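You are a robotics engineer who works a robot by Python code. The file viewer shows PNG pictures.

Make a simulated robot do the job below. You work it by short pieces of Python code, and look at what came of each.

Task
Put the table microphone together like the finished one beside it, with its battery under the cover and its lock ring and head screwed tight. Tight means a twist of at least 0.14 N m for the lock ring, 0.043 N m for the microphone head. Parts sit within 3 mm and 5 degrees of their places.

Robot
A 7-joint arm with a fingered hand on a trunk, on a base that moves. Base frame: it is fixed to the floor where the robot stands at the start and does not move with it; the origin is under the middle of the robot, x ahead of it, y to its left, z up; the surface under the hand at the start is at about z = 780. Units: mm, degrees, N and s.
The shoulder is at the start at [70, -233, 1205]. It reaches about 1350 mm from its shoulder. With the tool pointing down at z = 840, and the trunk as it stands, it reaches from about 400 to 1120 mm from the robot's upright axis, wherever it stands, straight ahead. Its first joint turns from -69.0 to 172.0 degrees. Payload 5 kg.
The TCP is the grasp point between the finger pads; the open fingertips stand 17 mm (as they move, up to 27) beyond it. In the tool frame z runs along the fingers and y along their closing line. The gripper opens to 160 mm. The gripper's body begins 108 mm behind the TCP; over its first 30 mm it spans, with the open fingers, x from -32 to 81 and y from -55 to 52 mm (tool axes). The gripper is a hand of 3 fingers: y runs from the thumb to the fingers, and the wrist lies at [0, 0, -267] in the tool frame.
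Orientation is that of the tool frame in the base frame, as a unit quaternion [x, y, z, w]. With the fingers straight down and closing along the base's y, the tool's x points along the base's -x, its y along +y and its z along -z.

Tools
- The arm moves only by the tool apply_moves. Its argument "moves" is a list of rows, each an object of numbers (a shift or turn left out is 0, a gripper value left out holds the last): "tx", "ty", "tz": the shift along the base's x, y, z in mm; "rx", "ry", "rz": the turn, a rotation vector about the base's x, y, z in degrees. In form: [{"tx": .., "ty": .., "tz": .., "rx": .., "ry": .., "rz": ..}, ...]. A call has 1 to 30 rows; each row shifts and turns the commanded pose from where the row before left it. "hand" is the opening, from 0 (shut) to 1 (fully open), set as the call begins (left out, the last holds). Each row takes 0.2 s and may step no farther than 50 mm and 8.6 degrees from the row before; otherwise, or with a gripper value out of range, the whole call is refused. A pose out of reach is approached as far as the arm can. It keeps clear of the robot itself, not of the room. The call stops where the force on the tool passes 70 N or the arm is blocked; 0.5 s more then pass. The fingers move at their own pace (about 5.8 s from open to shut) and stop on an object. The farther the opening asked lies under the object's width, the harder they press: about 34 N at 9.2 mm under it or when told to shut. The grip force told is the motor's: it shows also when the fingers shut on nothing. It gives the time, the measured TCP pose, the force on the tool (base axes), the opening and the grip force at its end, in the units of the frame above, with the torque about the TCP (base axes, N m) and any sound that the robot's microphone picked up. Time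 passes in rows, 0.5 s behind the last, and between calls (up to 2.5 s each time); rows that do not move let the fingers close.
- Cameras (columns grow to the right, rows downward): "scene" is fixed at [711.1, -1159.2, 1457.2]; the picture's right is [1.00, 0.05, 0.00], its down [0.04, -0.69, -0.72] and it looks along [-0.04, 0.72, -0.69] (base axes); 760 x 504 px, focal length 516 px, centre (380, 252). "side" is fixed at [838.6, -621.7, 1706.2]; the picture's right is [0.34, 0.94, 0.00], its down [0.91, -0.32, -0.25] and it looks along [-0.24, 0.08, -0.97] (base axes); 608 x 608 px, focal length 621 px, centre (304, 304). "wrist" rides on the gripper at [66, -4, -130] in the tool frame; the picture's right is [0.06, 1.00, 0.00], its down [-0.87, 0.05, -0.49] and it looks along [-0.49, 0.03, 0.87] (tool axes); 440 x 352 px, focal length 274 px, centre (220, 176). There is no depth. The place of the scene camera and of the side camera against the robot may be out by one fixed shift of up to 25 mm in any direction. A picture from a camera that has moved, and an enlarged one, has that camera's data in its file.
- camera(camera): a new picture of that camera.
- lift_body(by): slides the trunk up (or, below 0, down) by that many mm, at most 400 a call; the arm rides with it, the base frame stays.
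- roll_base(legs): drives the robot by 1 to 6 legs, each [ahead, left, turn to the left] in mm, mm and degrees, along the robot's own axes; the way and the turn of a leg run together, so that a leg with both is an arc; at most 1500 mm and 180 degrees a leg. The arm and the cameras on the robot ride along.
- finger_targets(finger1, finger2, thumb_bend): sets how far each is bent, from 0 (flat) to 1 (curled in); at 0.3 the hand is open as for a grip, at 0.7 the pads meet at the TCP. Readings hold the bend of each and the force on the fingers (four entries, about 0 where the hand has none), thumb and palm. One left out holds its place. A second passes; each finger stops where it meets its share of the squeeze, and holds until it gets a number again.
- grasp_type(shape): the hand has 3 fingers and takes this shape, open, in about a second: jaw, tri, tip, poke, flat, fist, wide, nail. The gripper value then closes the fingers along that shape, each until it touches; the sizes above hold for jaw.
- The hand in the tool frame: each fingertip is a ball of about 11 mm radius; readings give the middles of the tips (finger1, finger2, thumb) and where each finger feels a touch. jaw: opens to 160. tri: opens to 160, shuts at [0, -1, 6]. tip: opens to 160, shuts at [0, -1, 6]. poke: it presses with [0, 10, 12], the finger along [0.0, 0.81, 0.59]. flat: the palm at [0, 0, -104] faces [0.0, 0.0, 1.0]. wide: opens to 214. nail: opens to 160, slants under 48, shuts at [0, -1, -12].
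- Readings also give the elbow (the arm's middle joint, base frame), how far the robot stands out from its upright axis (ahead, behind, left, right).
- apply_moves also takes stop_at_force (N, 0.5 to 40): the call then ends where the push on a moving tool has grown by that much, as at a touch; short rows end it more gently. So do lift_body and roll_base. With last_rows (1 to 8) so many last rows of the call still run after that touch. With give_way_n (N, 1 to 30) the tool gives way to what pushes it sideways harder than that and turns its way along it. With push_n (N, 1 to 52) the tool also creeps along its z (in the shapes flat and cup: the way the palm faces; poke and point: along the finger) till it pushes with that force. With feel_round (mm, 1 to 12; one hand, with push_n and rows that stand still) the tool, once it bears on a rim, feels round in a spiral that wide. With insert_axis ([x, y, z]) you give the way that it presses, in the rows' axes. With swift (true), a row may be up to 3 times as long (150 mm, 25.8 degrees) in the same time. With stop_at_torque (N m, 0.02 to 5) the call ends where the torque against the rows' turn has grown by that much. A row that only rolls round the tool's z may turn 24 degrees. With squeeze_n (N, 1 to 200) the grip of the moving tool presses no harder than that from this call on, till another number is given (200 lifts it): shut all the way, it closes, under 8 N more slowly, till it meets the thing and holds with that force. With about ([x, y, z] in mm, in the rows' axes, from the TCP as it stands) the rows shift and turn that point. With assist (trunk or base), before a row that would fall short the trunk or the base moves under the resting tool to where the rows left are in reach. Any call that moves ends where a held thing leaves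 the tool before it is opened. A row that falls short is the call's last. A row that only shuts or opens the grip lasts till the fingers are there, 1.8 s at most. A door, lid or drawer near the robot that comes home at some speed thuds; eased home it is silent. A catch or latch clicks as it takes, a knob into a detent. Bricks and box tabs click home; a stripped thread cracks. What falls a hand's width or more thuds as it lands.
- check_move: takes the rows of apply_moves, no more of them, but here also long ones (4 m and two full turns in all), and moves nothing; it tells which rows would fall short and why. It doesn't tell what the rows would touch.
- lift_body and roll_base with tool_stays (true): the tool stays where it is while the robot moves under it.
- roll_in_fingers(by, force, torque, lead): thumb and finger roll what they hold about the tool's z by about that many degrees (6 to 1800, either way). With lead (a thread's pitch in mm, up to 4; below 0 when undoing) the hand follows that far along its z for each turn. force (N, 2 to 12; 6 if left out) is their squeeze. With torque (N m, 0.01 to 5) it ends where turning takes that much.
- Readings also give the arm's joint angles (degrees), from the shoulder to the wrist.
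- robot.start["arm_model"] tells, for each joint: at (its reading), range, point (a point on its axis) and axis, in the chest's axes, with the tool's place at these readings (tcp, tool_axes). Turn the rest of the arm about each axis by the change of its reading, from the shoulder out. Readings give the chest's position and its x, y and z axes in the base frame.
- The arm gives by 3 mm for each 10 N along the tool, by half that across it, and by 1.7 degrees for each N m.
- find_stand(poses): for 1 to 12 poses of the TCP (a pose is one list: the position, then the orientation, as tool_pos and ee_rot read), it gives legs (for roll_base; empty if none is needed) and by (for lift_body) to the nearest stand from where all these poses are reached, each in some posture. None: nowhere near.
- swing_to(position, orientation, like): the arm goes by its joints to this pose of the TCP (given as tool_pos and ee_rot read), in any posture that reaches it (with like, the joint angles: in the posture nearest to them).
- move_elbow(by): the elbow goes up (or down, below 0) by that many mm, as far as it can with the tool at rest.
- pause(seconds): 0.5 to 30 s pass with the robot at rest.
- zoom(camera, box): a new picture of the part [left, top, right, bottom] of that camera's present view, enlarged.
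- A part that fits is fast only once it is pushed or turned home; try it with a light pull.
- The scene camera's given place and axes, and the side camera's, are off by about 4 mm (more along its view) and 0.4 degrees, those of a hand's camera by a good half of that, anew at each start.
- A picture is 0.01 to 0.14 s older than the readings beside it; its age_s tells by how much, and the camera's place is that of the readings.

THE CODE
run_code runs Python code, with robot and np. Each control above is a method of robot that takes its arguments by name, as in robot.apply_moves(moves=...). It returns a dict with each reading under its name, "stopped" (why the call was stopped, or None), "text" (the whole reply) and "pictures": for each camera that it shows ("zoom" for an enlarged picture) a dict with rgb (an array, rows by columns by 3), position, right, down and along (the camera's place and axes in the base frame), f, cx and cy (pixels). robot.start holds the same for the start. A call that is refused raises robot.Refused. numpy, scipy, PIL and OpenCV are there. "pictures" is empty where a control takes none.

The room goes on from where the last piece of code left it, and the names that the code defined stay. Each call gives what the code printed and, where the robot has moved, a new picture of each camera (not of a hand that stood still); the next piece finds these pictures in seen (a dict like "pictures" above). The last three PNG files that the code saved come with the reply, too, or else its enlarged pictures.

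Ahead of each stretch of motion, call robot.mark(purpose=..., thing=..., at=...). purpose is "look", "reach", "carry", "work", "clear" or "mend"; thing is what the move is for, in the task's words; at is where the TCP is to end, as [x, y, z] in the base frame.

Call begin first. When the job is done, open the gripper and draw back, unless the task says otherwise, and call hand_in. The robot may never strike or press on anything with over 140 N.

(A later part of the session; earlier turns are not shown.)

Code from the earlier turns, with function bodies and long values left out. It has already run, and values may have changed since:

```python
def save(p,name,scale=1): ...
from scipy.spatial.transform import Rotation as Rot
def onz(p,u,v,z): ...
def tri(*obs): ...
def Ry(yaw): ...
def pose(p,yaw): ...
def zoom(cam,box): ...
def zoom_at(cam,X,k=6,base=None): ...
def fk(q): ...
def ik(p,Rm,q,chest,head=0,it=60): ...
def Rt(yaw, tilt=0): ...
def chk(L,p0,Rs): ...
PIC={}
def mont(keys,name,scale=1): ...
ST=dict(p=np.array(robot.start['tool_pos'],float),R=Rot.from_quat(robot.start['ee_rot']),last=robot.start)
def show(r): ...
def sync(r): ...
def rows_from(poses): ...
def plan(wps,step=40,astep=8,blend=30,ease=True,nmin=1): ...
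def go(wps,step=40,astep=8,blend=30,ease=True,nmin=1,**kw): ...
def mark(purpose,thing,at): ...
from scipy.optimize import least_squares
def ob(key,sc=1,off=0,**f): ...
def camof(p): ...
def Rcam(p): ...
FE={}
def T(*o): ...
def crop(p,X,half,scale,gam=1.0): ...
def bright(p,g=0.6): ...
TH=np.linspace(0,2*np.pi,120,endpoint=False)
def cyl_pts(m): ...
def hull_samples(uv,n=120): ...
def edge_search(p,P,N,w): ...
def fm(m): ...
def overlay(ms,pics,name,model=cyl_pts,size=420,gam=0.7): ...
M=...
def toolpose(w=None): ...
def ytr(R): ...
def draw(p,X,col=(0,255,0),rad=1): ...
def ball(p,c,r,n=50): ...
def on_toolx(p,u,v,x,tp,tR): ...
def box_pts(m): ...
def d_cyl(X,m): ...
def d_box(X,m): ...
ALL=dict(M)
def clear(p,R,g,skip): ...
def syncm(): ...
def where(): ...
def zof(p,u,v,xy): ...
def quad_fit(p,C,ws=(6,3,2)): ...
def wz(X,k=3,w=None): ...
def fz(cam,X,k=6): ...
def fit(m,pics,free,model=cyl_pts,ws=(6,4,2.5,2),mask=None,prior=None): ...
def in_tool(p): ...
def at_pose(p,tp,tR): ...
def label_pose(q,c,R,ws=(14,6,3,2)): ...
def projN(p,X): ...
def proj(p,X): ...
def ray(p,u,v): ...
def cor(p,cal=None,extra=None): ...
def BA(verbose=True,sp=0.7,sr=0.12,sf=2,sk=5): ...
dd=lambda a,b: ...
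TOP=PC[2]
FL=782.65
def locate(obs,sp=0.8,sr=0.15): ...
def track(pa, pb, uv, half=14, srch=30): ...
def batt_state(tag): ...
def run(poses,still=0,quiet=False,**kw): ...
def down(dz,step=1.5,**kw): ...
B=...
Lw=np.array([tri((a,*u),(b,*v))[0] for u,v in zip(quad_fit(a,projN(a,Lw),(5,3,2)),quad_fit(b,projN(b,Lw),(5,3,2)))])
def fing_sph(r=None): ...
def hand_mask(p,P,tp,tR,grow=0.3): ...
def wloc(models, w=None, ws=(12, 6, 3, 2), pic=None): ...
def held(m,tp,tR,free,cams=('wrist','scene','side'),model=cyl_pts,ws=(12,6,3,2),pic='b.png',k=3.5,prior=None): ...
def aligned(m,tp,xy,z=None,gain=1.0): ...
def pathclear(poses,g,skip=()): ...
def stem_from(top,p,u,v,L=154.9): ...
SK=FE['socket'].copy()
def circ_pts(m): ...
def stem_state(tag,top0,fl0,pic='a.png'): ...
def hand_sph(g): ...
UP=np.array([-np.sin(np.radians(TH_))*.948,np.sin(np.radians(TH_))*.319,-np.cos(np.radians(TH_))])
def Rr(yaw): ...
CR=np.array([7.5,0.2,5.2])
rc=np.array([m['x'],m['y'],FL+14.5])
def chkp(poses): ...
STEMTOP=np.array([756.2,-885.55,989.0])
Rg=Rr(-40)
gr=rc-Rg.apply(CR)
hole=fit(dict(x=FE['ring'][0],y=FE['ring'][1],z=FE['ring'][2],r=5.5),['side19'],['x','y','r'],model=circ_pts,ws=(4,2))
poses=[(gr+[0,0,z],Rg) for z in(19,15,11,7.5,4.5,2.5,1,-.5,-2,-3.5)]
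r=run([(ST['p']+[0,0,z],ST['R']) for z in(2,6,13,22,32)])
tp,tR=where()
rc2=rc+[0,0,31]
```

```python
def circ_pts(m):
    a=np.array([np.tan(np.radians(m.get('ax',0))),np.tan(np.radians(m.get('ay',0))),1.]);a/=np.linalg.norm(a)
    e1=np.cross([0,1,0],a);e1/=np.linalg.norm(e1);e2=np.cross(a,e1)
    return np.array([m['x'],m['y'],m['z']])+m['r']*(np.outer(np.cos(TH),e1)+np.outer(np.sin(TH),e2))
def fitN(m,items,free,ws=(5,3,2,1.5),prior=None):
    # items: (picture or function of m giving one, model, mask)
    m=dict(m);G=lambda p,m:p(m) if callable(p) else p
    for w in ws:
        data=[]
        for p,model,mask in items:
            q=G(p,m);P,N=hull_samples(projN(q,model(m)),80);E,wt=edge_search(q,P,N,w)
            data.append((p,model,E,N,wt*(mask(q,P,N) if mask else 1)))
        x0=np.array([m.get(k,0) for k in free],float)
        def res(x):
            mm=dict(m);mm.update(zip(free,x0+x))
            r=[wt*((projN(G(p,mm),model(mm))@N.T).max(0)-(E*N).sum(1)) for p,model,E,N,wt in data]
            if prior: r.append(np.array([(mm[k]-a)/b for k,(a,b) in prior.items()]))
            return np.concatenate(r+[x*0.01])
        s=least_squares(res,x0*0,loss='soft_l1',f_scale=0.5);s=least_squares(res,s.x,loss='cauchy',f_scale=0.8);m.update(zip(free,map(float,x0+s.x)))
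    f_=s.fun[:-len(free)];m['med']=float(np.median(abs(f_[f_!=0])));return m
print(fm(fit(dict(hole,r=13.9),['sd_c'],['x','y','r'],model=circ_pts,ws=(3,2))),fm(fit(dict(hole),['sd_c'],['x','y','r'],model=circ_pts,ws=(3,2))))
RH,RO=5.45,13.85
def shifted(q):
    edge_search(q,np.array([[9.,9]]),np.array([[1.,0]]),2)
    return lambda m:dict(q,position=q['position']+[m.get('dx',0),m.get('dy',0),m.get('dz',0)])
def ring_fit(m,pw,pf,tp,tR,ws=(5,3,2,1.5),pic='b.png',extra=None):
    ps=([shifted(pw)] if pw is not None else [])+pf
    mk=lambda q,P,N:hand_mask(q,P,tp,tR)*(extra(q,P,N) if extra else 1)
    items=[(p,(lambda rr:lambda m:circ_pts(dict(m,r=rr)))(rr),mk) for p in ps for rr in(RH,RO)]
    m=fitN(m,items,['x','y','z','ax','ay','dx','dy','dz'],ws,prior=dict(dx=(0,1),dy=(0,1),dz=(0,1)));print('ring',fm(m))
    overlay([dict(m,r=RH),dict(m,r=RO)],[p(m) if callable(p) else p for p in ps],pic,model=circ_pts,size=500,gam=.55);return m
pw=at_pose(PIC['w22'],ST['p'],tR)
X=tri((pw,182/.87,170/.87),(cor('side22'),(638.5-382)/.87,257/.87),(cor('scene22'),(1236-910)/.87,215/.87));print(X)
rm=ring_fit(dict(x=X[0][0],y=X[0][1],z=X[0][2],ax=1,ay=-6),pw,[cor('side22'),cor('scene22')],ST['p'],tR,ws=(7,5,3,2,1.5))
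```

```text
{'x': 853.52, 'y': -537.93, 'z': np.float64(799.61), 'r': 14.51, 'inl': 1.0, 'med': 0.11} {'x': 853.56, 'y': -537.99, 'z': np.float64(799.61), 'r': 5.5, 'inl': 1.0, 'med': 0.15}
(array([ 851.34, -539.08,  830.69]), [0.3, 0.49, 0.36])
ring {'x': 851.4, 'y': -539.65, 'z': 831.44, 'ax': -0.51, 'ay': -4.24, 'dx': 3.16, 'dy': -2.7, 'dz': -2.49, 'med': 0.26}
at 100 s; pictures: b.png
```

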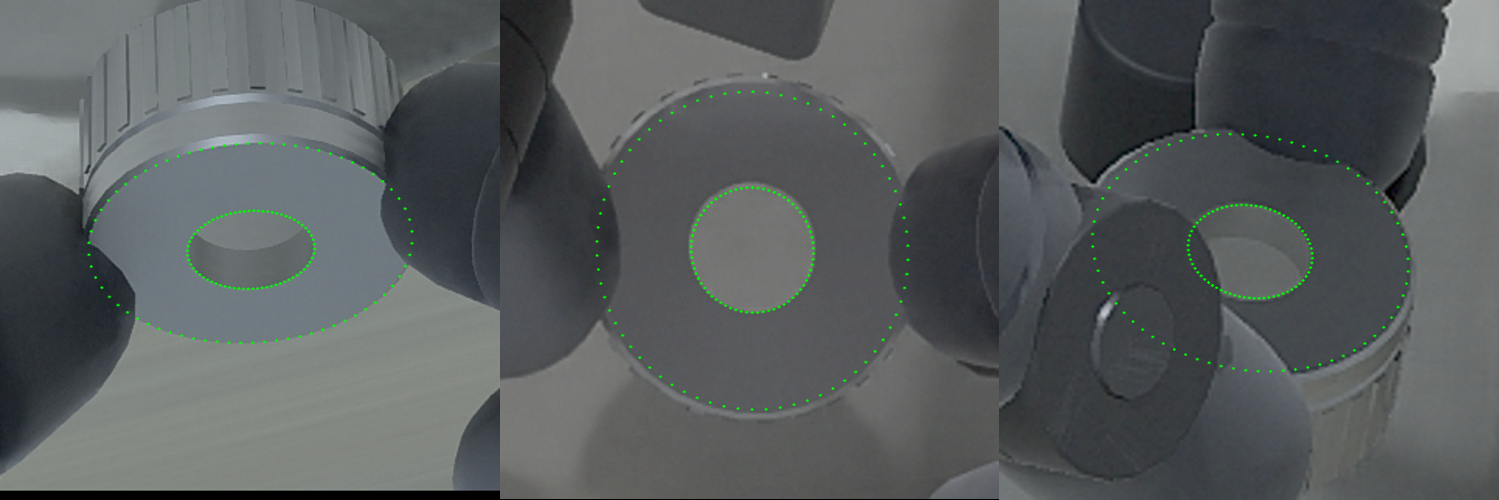

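```python
RH,RO=5.5,14.5
rm=ring_fit(dict(x=X[0][0],y=X[0][1],z=X[0][2],ax=-.5,ay=-4.5),pw,[cor('side22'),cor('scene22')],ST['p'],tR,ws=(5,3,2,1.5))
tp=ST['p']+[rm['dx'],rm['dy'],rm['dz']]
CRT=tR.inv().apply(np.array([rm['x'],rm['y'],rm['z']])-tp);a=np.array([np.tan(np.radians(rm['ax'])),np.tan(np.radians(rm['ay'])),1]);UT=tR.inv().apply(a/np.linalg.norm(a));print(CRT,UT,UP)
Q2=Rot.align_vectors([[0,0,-1]],[UT])[0]
def Rr2(yaw): return Rt(yaw)*Q2
def ringpose(z,yaw): return np.array([STEMTOP[0],STEMTOP[1],z])-Rr2(yaw).apply(CRT),Rr2(yaw)
print([clear(*ringpose(838,y),22,['u_sock','unit']) for y in(50,0,-60,-120)])
ALL.pop('ring')
ST['p']=tp;ST['R']=Rot.from_rotvec(0.5*(tR*ST['R'].inv()).as_rotvec())*ST['R']
Y0=45;pp,Rp=ringpose(989+17+8,Y0)
poses=plan([(tp+[-15,-60,130],Rr2(-25)),(pp+[12,45,32],Rr2(38)),(pp+[0,0,18],Rp),(pp,Rp)],step=28,blend=35)
print(len(poses),min(pathclear(poses,22)),chkp(poses[::3]+[(pp,Rp),ringpose(920,Y0)]+[ringpose(840,y) for y in range(Y0,-136,-20)]))
assert min(pathclear(poses,22))[0]>8 and rm['med']<.4
r=run(poses)
```

```text
ring {'x': 851.2, 'y': -539.52, 'z': 831.39, 'ax': 0.27, 'ay': -4.4, 'dx': 0.1, 'dy': -0.86, 'dz': 0.13, 'med': 0.25}
[ 8.45 -3.08  4.08] [-0.48  0.09 -0.87] [-0.42  0.14 -0.9 ]
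[(4, 'u_stem'), (4, 'u_stem'), (4, 'u_stem'), (4, 'u_stem')]
19 (19, 'u_stem') every row is in reach
pos [758.1, -878.6, 1022.3] yaw,tilt,roll [43.42 28.69  6.05] cmd [ 758.23 -879.97 1021.9 ] {'stopped': None, 'time_s': 104.8, 'wrist_force': [-0.6, 0.2, -0.5], 'torque': [0.0, -0.02, 0.0], 'finger_gap': 30.6, 'finger_force': 7.3, 'shape': 'fingers', 'bend': [0.67, 0.61, 0.66], 'finger forces': [7.2, 0.1, 0.0, 0.0, 7.2, 0.0], 'fingertips': [[14.7, 18.2, 5.3], [-15.8, 28.0, 5.7], [-0.3, -24.8, 7.9]], 'touch': [[13.1, 10.3, 6.1], None, [1.2, -16.4, 6.4]], 'joint angles': [-35.5, 125.6, -10.4, 61.7, -12.3, 68.1, -11.4], "joints allow a turn about the tool's z of": [240.0, -230.0]}
at 105 s; pictures: scene, wrist, side, b.png
```

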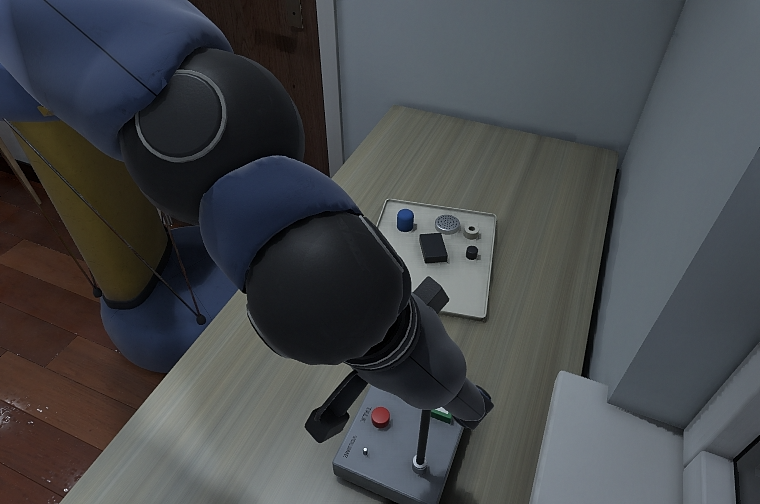

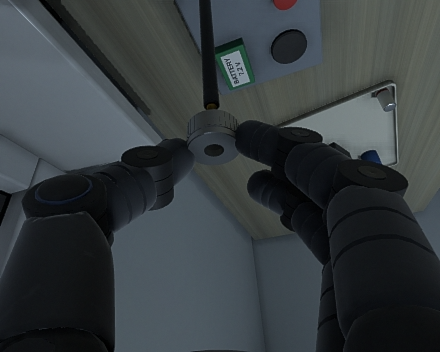

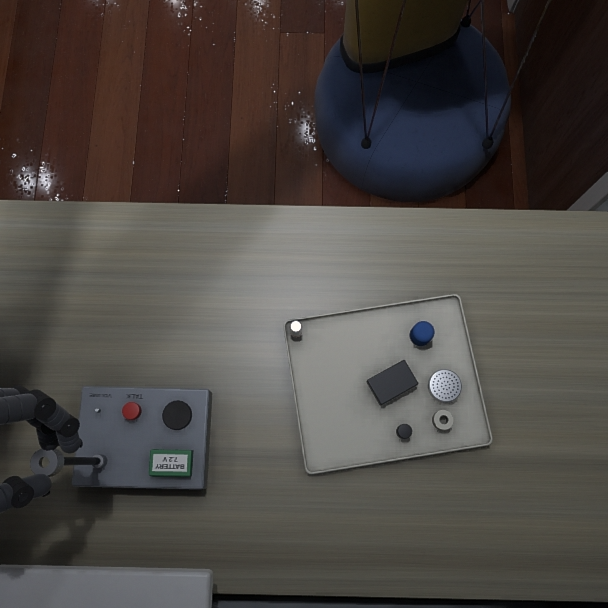

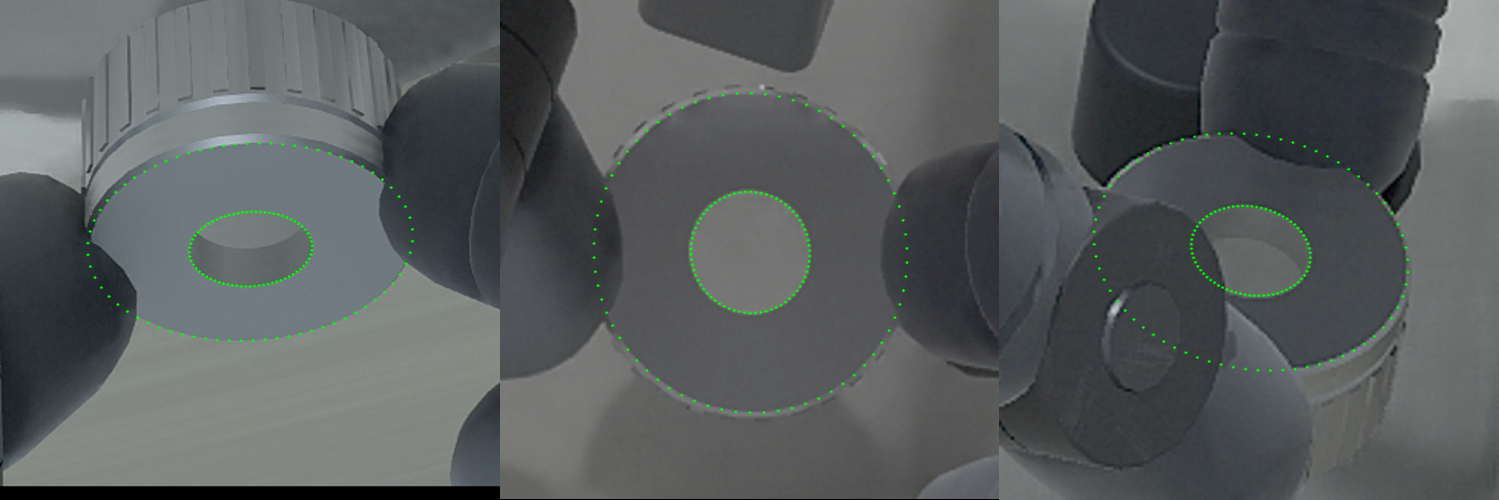

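```python
STEM=dict(x=756.15,y=-885.5,z=833.9,r=4.9,h=144,f=1)
def ring_state(pic='b.png',models=None,scene=False,ws=(7,4,2,1.5)):
    tp,tR=wloc(models or [Lw,cyl_pts(B['spk']),cyl_pts(dict(STEM,z=935,h=43))],pic='a.png')
    c=tp+tR.apply(CRT);u=tR.apply(UT);pw=at_pose(wz(c,4),tp,tR)
    m=ring_fit(dict(x=c[0],y=c[1],z=c[2],ax=np.degrees(u[0]),ay=np.degrees(u[1])),pw,[cor(fz(cam,c)) for cam in(['side','scene'] if scene else ['side'])],tp,tR,ws=ws,pic=pic)
    print('by wrist alone',c-STEMTOP,'fit',np.array([m['x'],m['y'],m['z']])-STEMTOP);return tp,tR,m
tp,tR,rm=ring_state()
```

```text
wloc [ 0.42 -0.    0.92 -0.45  0.33  0.04] med 0.25 n [np.int64(60), np.int64(60), np.int64(51)] -> [ 759.42 -878.4  1023.36] [43.59 28.32  5.75]
ring {'x': 758.7, 'y': -883.76, 'z': 1014.85, 'ax': -0.1, 'ay': -0.48, 'dx': 0.92, 'dy': 0.03, 'dz': -0.26, 'med': 0.28}
by wrist alone [ 1.16  1.52 26.5 ] fit [ 2.5   1.79 25.85]
at 105 s; pictures: a.png, b.png
```

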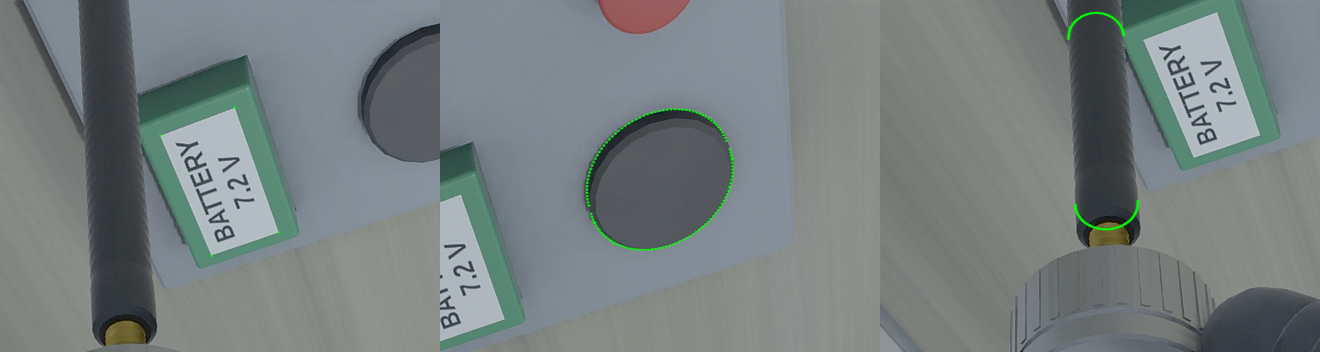

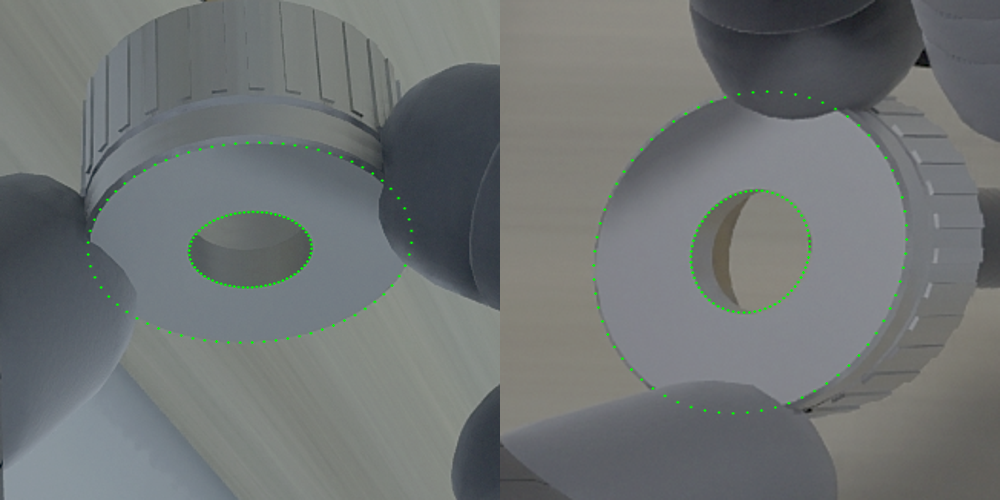

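```python
STEM['h']=147
ST['p']=tp;ST['R']=tR
d=np.array([-1.8,-1.7,0])
r=run([(tp+d*.6-[0,0,3],tR)]+[(tp+d-[0,0,z],tR) for z in(8,13,18,22,25.5,28.3)],stop_at_force=4)
tp,tR,rm=ring_state(models=[Lw,cyl_pts(B['spk']),cyl_pts(dict(STEM,z=900,h=60))])
PIC['w23']=wz(STEMTOP,6);PIC['side23']=fz('side',STEMTOP)
mont([crop(at_pose(PIC['w23'],tp,tR),STEMTOP,170,2,.6),crop(cor('side23'),STEMTOP,85,4,.6)],'c.png')
```

```text
pos [756.2, -881.5, 995.0] yaw,tilt,roll [43.27 28.74  6.2 ] cmd [ 757.62 -880.1   995.06] {'stopped': None, 'time_s': 106.5, 'wrist_force': [-0.2, -0.2, -0.6], 'torque': [0.03, 0.03, -0.04], 'finger_gap': 30.6, 'finger_force': 7.0, 'shape': 'fingers', 'bend': [0.67, 0.61, 0.66], 'finger forces': [7.1, 0.0, 0.0, 0.0, 7.2, 0.0], 'fingertips': [[14.7, 18.2, 5.3], [-15.8, 28.0, 5.7], [-0.3, -24.8, 7.9]], 'touch': [[13.3, 10.3, 6.1], None, [2.0, -15.5, 7.7]], 'joint angles': [-37.5, 124.5, -9.6, 61.7, -11.5, 66.9, -11.7], "joints allow a turn about the tool's z of": [240.0, -230.0]}
wloc [-1.47 -1.25 -0.04 -0.12  0.    0.11] med 0.25 n [np.int64(60), np.int64(60), np.int64(46)] -> [ 756.27 -881.15  994.63] [43.46 28.75  6.11]
ring {'x': 755.7, 'y': -885.42, 'z': 986.48, 'ax': 0.06, 'ay': -0.87, 'dx': 1.07, 'dy': 1.09, 'dz': 0.13, 'med': 0.24}
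by wrist alone [-1.97 -1.15 -2.28] fit [-0.5   0.13 -2.52]
at 107 s; pictures: scene, wrist, side, a.png, b.png, c.png
```

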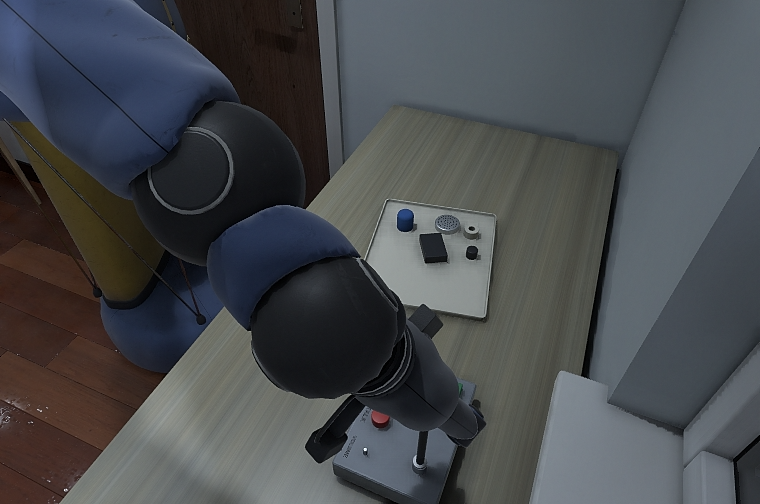

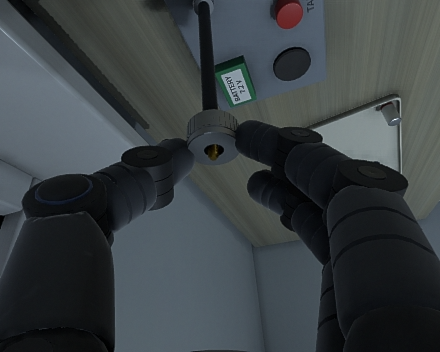

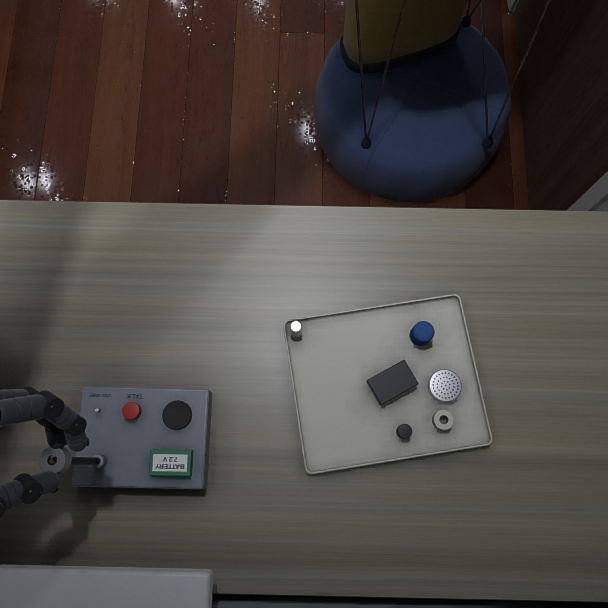

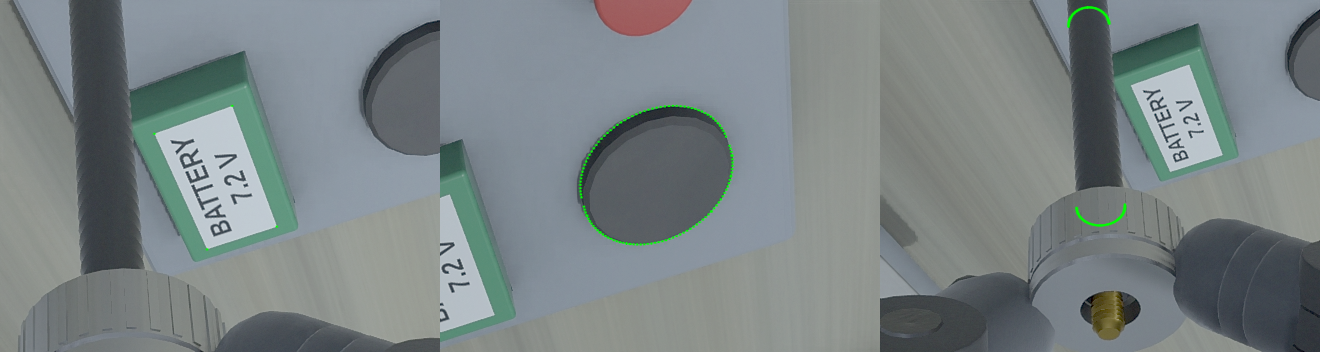

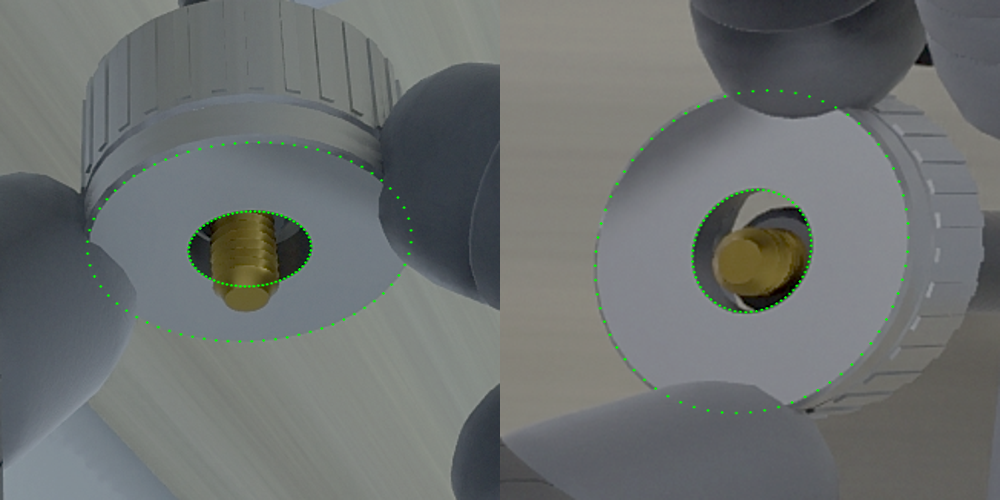

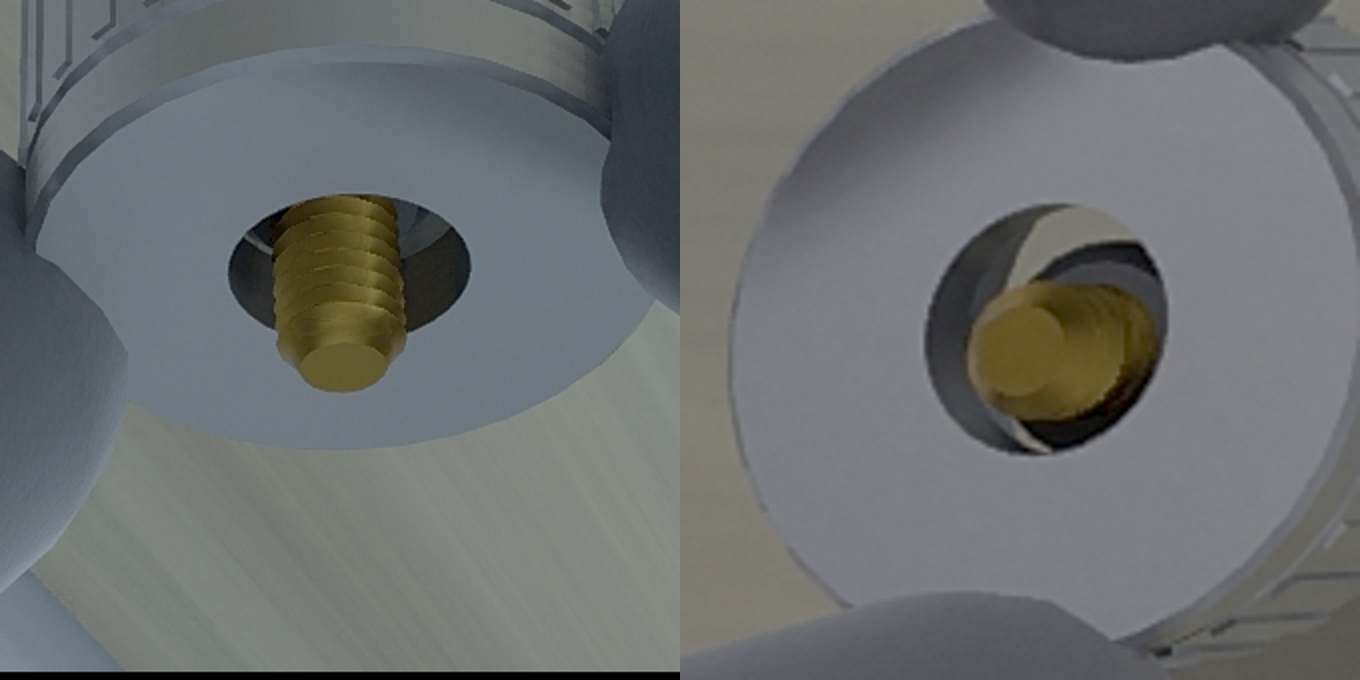

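```python
qa,qb=crop(at_pose(PIC['w23'],tp,tR),STEMTOP,170,2),crop(cor('side23'),STEMTOP,85,4)
t_=tri((qa,344,367),(qb,340,350));h_=tri((qa,349.5,270),(qb,366.5,329.5));e=t_[0]-h_[0];print(t_,h_,e)
e[2]=0;assert np.linalg.norm(e)<1.5
ST['p']=np.array([756.9,-880.6,994.7]);p=ST['p']+e
zs=[0.3,1.5,3.5,6,9,13]+list(np.arange(17.9,131,4.9))
r=run([(p-[0,0,z],ST['R']) for z in zs],stop_at_force=4)
tp,tR,rm=ring_state(models=[Lw,cyl_pts(B['spk']),cyl_pts(dict(M['red'],x=FE['talk'][0],y=FE['talk'][1],z=TOP+.5,h=13))])
```

```text
(array([ 756.58, -885.28,  990.14]), [0.17, 0.17]) (array([ 755.48, -885.69,  985.41]), [0.13, 0.13]) [1.1  0.42 4.73]
pos [757.1, -879.7, 864.6] yaw,tilt,roll [43.27 28.74  6.2 ] cmd [ 758.   -880.18  864.1 ] {'stopped': None, 'time_s': 113.0, 'wrist_force': [0.5, -0.2, -0.1], 'torque': [-0.01, -0.01, 0.0], 'finger_gap': 30.6, 'finger_force': 7.4, 'shape': 'fingers', 'bend': [0.67, 0.61, 0.66], 'finger forces': [7.2, 0.1, 0.1, 0.1, 7.2, 0.0], 'fingertips': [[14.4, 16.8, 6.3], [-15.8, 28.0, 5.7], [-0.5, -26.1, 8.1]], 'touch': [[13.0, 9.1, 6.5], None, [1.7, -15.8, 6.7]], 'joint angles': [-49.7, 120.6, -2.8, 60.7, -7.1, 60.7, -12.0], "joints allow a turn about the tool's z of": [220.0, -210.0]}
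wloc [-2.43 -1.23 -0.46  0.01 -0.57 -0.1 ] med 0.2 n [np.int64(9), np.int64(0), np.int64(44)] -> [ 755.58 -881.07  863.31] [43.49 29.19  5.74]
ring {'x': 755.73, 'y': -885.49, 'z': 855.26, 'ax': 0.78, 'ay': -1.09, 'dx': 1.49, 'dy': 1.32, 'dz': 0.14, 'med': 0.24}
by wrist alone [  -2.6    -1.06 -133.63] fit [  -0.47    0.06 -133.74]
at 113 s; pictures: scene, wrist, side, a.png, b.png
```

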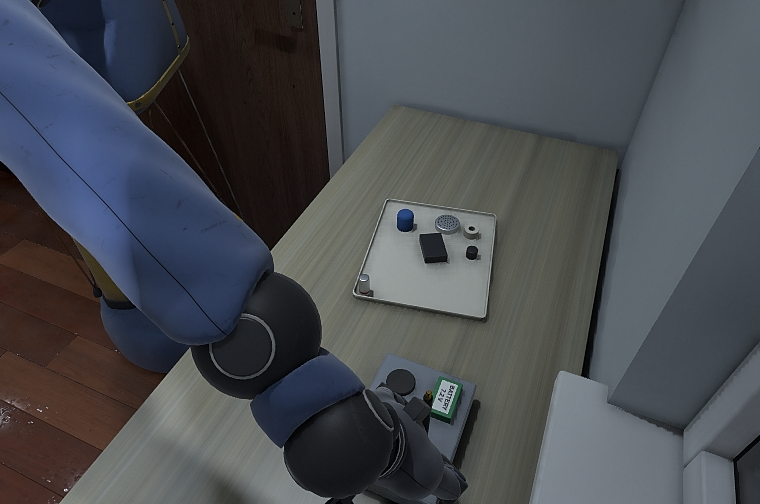

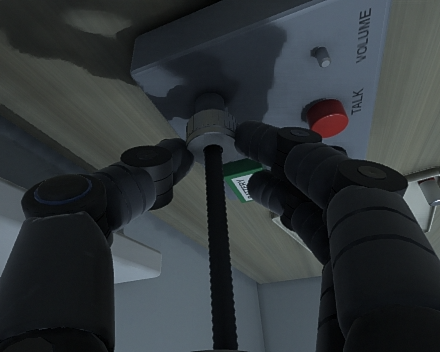

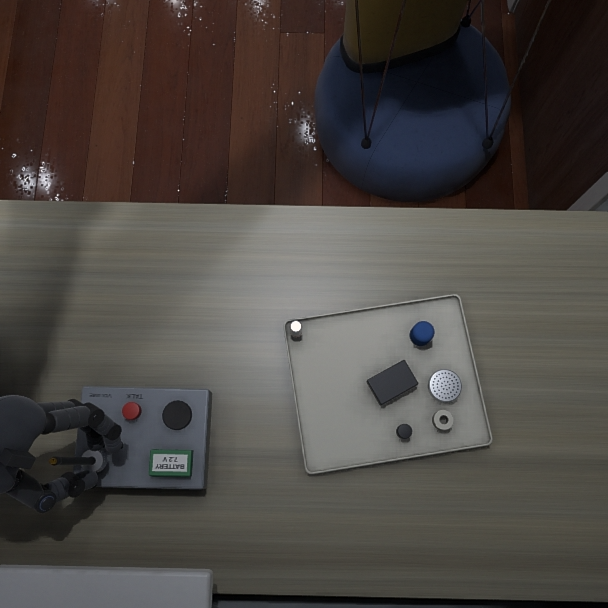

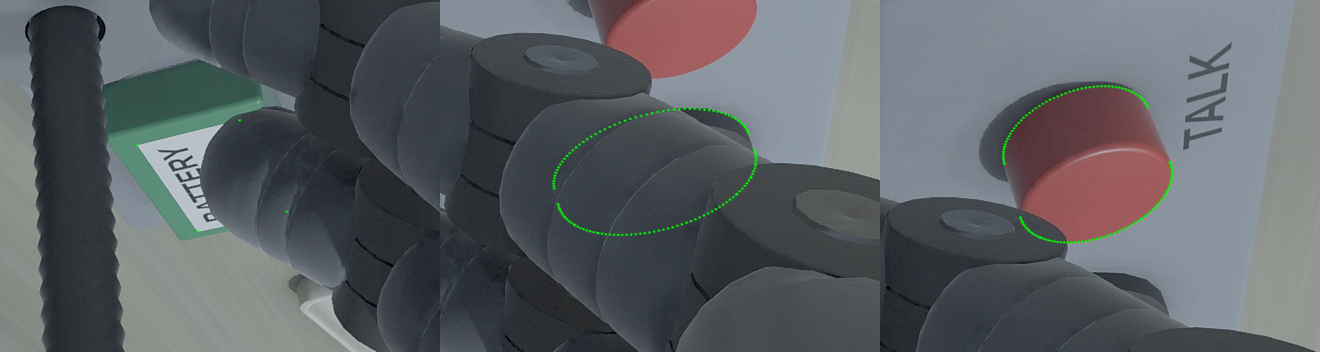

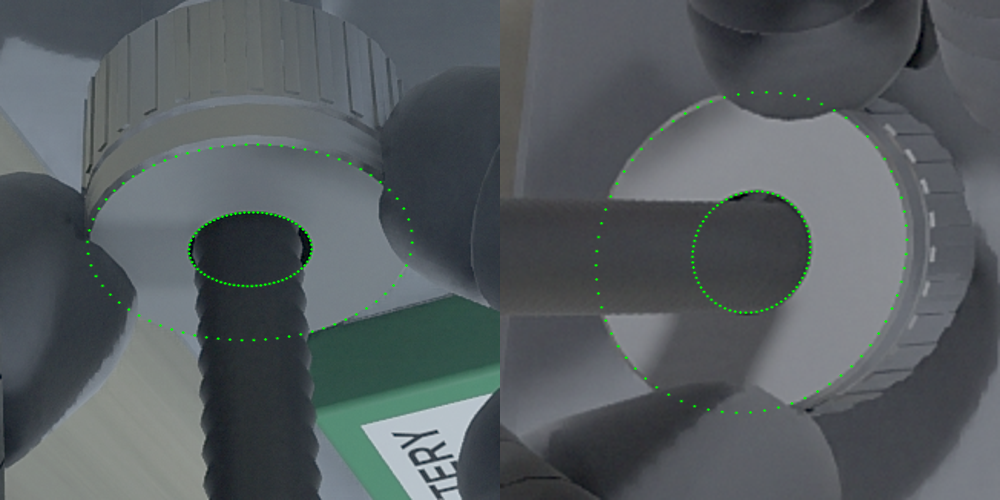

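```python
p=ST['p']+[0.35,-0.1,0]
r=run([(p-[0,0,z],ST['R']) for z in np.arange(1,21,1.5)],stop_at_force=3.5)
UB=[cyl_pts(B['vol']),cyl_pts(dict(M['red'],x=FE['talk'][0],y=FE['talk'][1],z=TOP+.5,h=13))]
tp,tR,rm=ring_state(models=UB)
```

```text
pos [758.6, -879.8, 851.5] yaw,tilt,roll [43.3  28.7   6.08] cmd [ 758.35 -880.28  851.5 ] {'stopped': "stopped in row 11: the force on the tool changed by as much as was asked; the commanded pose now lies on the row's line, as far along as the tool got", 'time_s': 115.8, 'wrist_force': [0.0, -0.7, 1.6], 'torque': [-0.02, 0.02, 0.02], 'finger_gap': 30.3, 'finger_force': 7.6, 'shape': 'fingers', 'bend': [0.67, 0.61, 0.66], 'finger forces': [7.6, 0.0, 0.0, 0.0, 7.4, 0.0], 'fingertips': [[14.4, 16.8, 6.3], [-15.8, 28.0, 5.7], [-0.7, -24.8, 7.8]], 'touch': [[13.5, 10.5, 6.0], None, [2.4, -16.1, 6.7]], 'joint angles': [-51.5, 120.3, -1.7, 60.2, -6.6, 60.3, -11.9], "joints allow a turn about the tool's z of": [220.0, -210.0], 'stopped in row 11': "the force on the tool changed by as much as was asked; the commanded pose now lies on the row's line, as far along as the tool got"}
wloc [-1.26  0.95 -2.33 -0.08  0.04 -0.02] med 0.26 n [np.int64(58), np.int64(31)] -> [ 757.09 -879.03  849.5 ] [43.34 28.69  6.05]
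ring {'x': 756.18, 'y': -885.63, 'z': 842.3, 'ax': 0.9, 'ay': 0.88, 'dx': 1.06, 'dy': -0.58, 'dz': 0.26, 'med': 0.23}
by wrist alone [  -1.17    0.96 -147.41] fit [  -0.02   -0.08 -146.7 ]
at 116 s; pictures: scene, wrist, side, a.png, b.png
```

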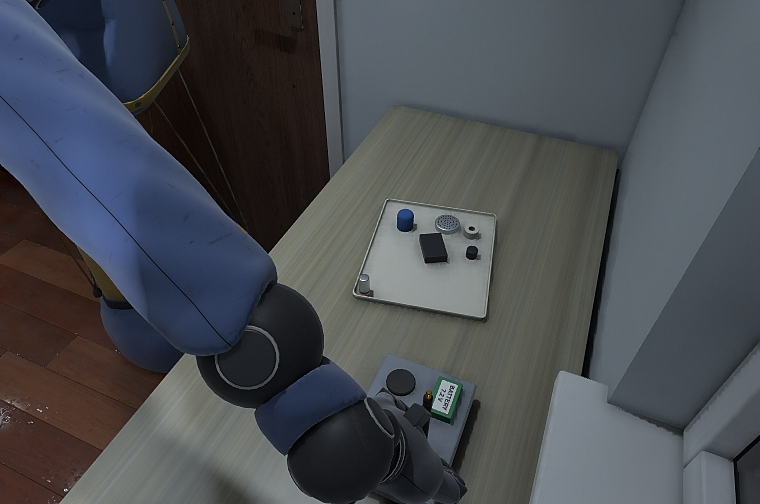

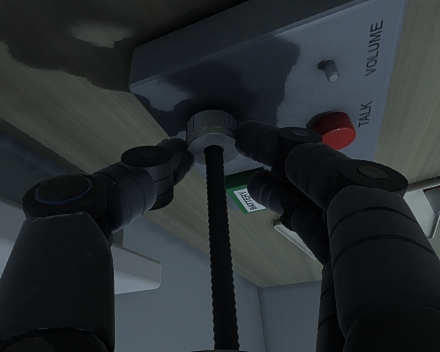

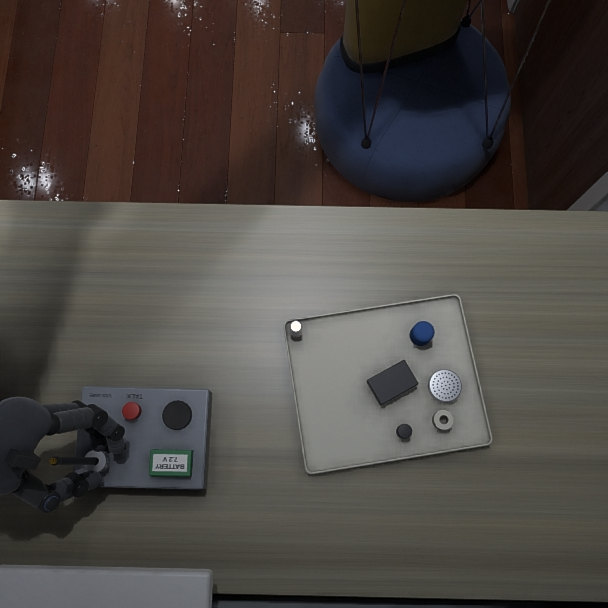

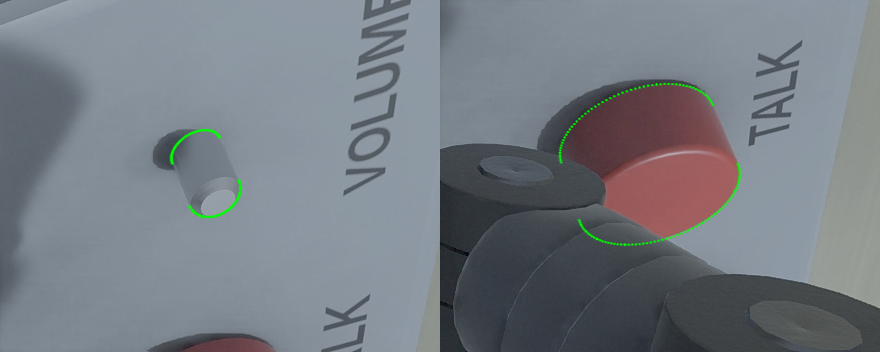

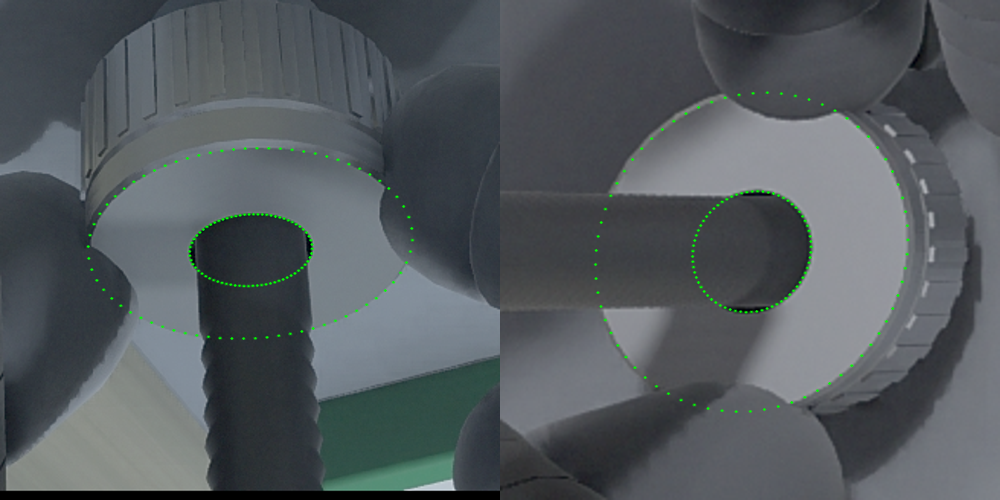

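```python
def turn(deg,cT,dz=0,astep=8,dxy=(0,0),ease=True,**kw):
    n=int(np.ceil(abs(deg)/astep))
    while True:
        w=np.ones(n)
        if ease and n>=5: w[0]=w[-1]=.5
        if abs(deg)*w.max()/w.sum()<=astep*1.001: break
        n+=1
    u=np.cumsum(w)/w.sum();c=ST['p']+ST['R'].apply(cT);Ra=ST['R'];poses=[]
    for t in u:
        R=Rot.from_euler('z',deg*t,degrees=True)*Ra;poses.append((c+np.r_[dxy,dz]*t-R.apply(cT),R))
    return run(poses,**kw)
CRT=tR.inv().apply([-2.0,-5.8,-7.6]);print(CRT)
ST['p']=np.array([758.2,-879.8,849.0])
mark('work','lock ring',ringpose(841,-125)[0])
r=turn(-88,CRT,dz=-1.2,stop_at_torque=0.13)
tp,tR,rm=ring_state(models=UB+[Lw],scene=False)
```

```text
[ 8.42 -3.26  3.73]
pos [760.7, -887.0, 850.3] yaw,tilt,roll [-44.82  28.85   6.25] cmd [ 762.13 -887.46  847.8 ] {'stopped': None, 'time_s': 118.6, 'wrist_force': [1.1, -1.1, -0.4], 'torque': [-0.03, 0.01, -0.01], 'finger_gap': 30.8, 'finger_force': 6.4, 'shape': 'fingers', 'bend': [0.66, 0.61, 0.66], 'finger forces': [5.9, 0.0, 0.0, 0.0, 7.3, 0.1], 'fingertips': [[15.3, 19.2, 6.5], [-15.8, 28.0, 5.7], [-0.2, -23.4, 7.8]], 'touch': [[12.1, 11.7, 7.8], None, [2.9, -14.8, 5.9]], 'joint angles': [-35.5, 112.5, 6.5, 87.0, -38.3, -1.7, 57.3], "joints allow a turn about the tool's z of": [120.0, -260.0]}
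wloc [-1.42 -0.1   1.66 -1.26 -0.87  0.06] med 0.38 n [np.int64(37), np.int64(17), np.int64(43)] -> [ 760.24 -887.84  850.59] [-44.58  30.6    5.94]
ring {'x': 759.15, 'y': -877.36, 'z': 868.95, 'ax': -0.57, 'ay': -1.82, 'dx': 8.09, 'dy': 4.14, 'dz': 21.35, 'med': 0.24}
by wrist alone [  -1.65   -0.69 -146.18] fit [   2.95    8.19 -120.05]
at 119 s; pictures: scene, wrist, side, a.png, b.png
```

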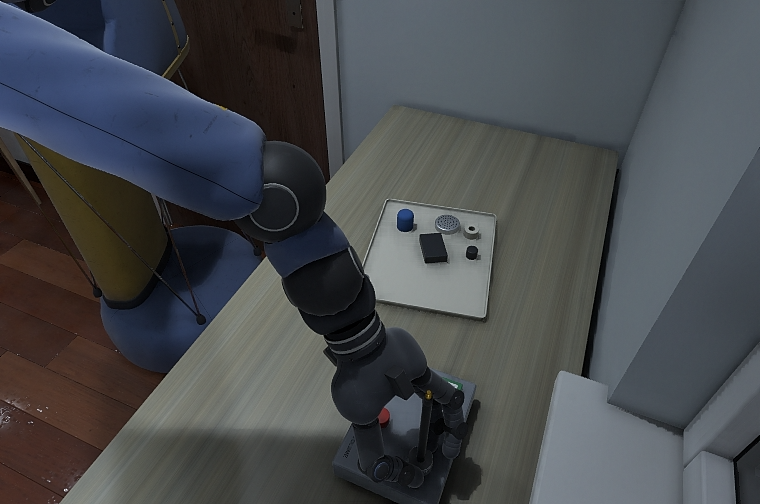

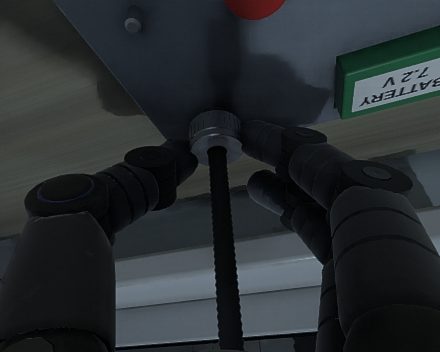

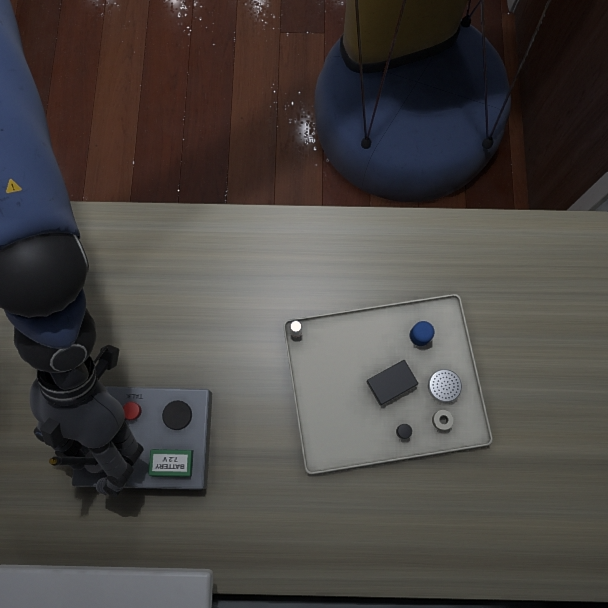

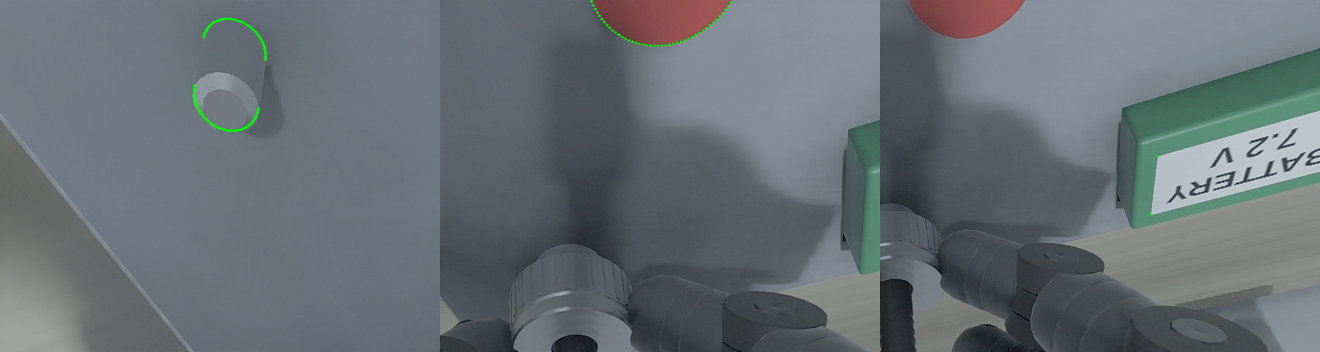

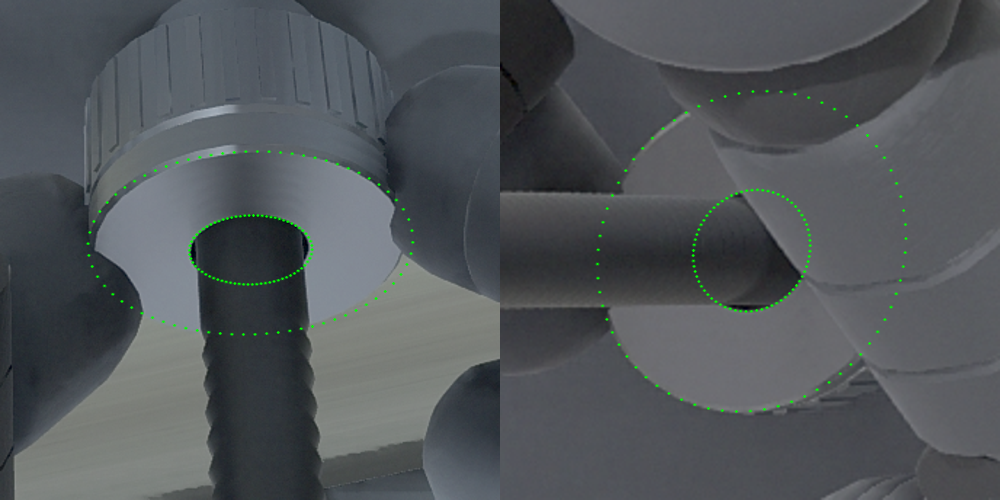

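```python
def ring_z(z0,cams=('side','scene'),pic='b.png',free=('z',)):
    tp,tR=toolpose();m=dict(x=756.18,y=-885.55,z=z0);ps=[cor(fz(c,(m['x'],m['y'],z0))) for c in cams];out=[];ov=[]
    for p in ps:
        items=[(p,(lambda rr:lambda m:circ_pts(dict(m,r=rr)))(rr),lambda q,P,N:hand_mask(q,P,tp,tR)) for rr in(RH,RO)]
        try: mm=fitN(m,items,list(free),(3,2,1.5));out.append((round(mm['z'],2),round(mm['med'],2)))
        except Exception as e: mm=m;out.append(None)
        ov+=overlay([dict(mm,r=RH),dict(mm,r=RO)],[p],None,model=circ_pts,size=450,gam=.55)
    mont(ov+[bright(wz((m['x'],m['y'],z0-6),4))],pic);print('ring top z',out)
ring_z(842,pic='a.png')
r=turn(-80,CRT,dz=-2.2,dxy=(.5,-.5),stop_at_torque=0.13)
ring_z(841.3)
```

```text
ring top z [(843.76, 0.27), (842.18, 0.25)]
pos [755.1, -890.4, 848.7] yaw,tilt,roll [-124.98   28.57    6.29] cmd [ 755.96 -892.31  845.6 ] {'stopped': None, 'time_s': 121.2, 'wrist_force': [0.7, 0.1, 5.0], 'torque': [0.03, -0.01, 0.02], 'finger_gap': 30.4, 'finger_force': 7.1, 'shape': 'fingers', 'bend': [0.66, 0.61, 0.66], 'finger forces': [7.7, 0.0, 0.0, 0.0, 7.6, 0.1], 'fingertips': [[15.1, 18.5, 6.9], [-15.8, 28.0, 5.7], [-0.1, -25.1, 8.0]], 'touch': [[11.9, 9.8, 7.8], None, [2.4, -16.2, 7.1]], 'joint angles': [-63.0, 133.3, 21.0, 63.9, -70.1, 12.4, 134.2], "joints allow a turn about the tool's z of": [40.0, -320.0]}
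ring top z [(840.96, 0.34), (842.11, 0.26)]
at 121 s; pictures: scene, wrist, side, a.png, b.png
```

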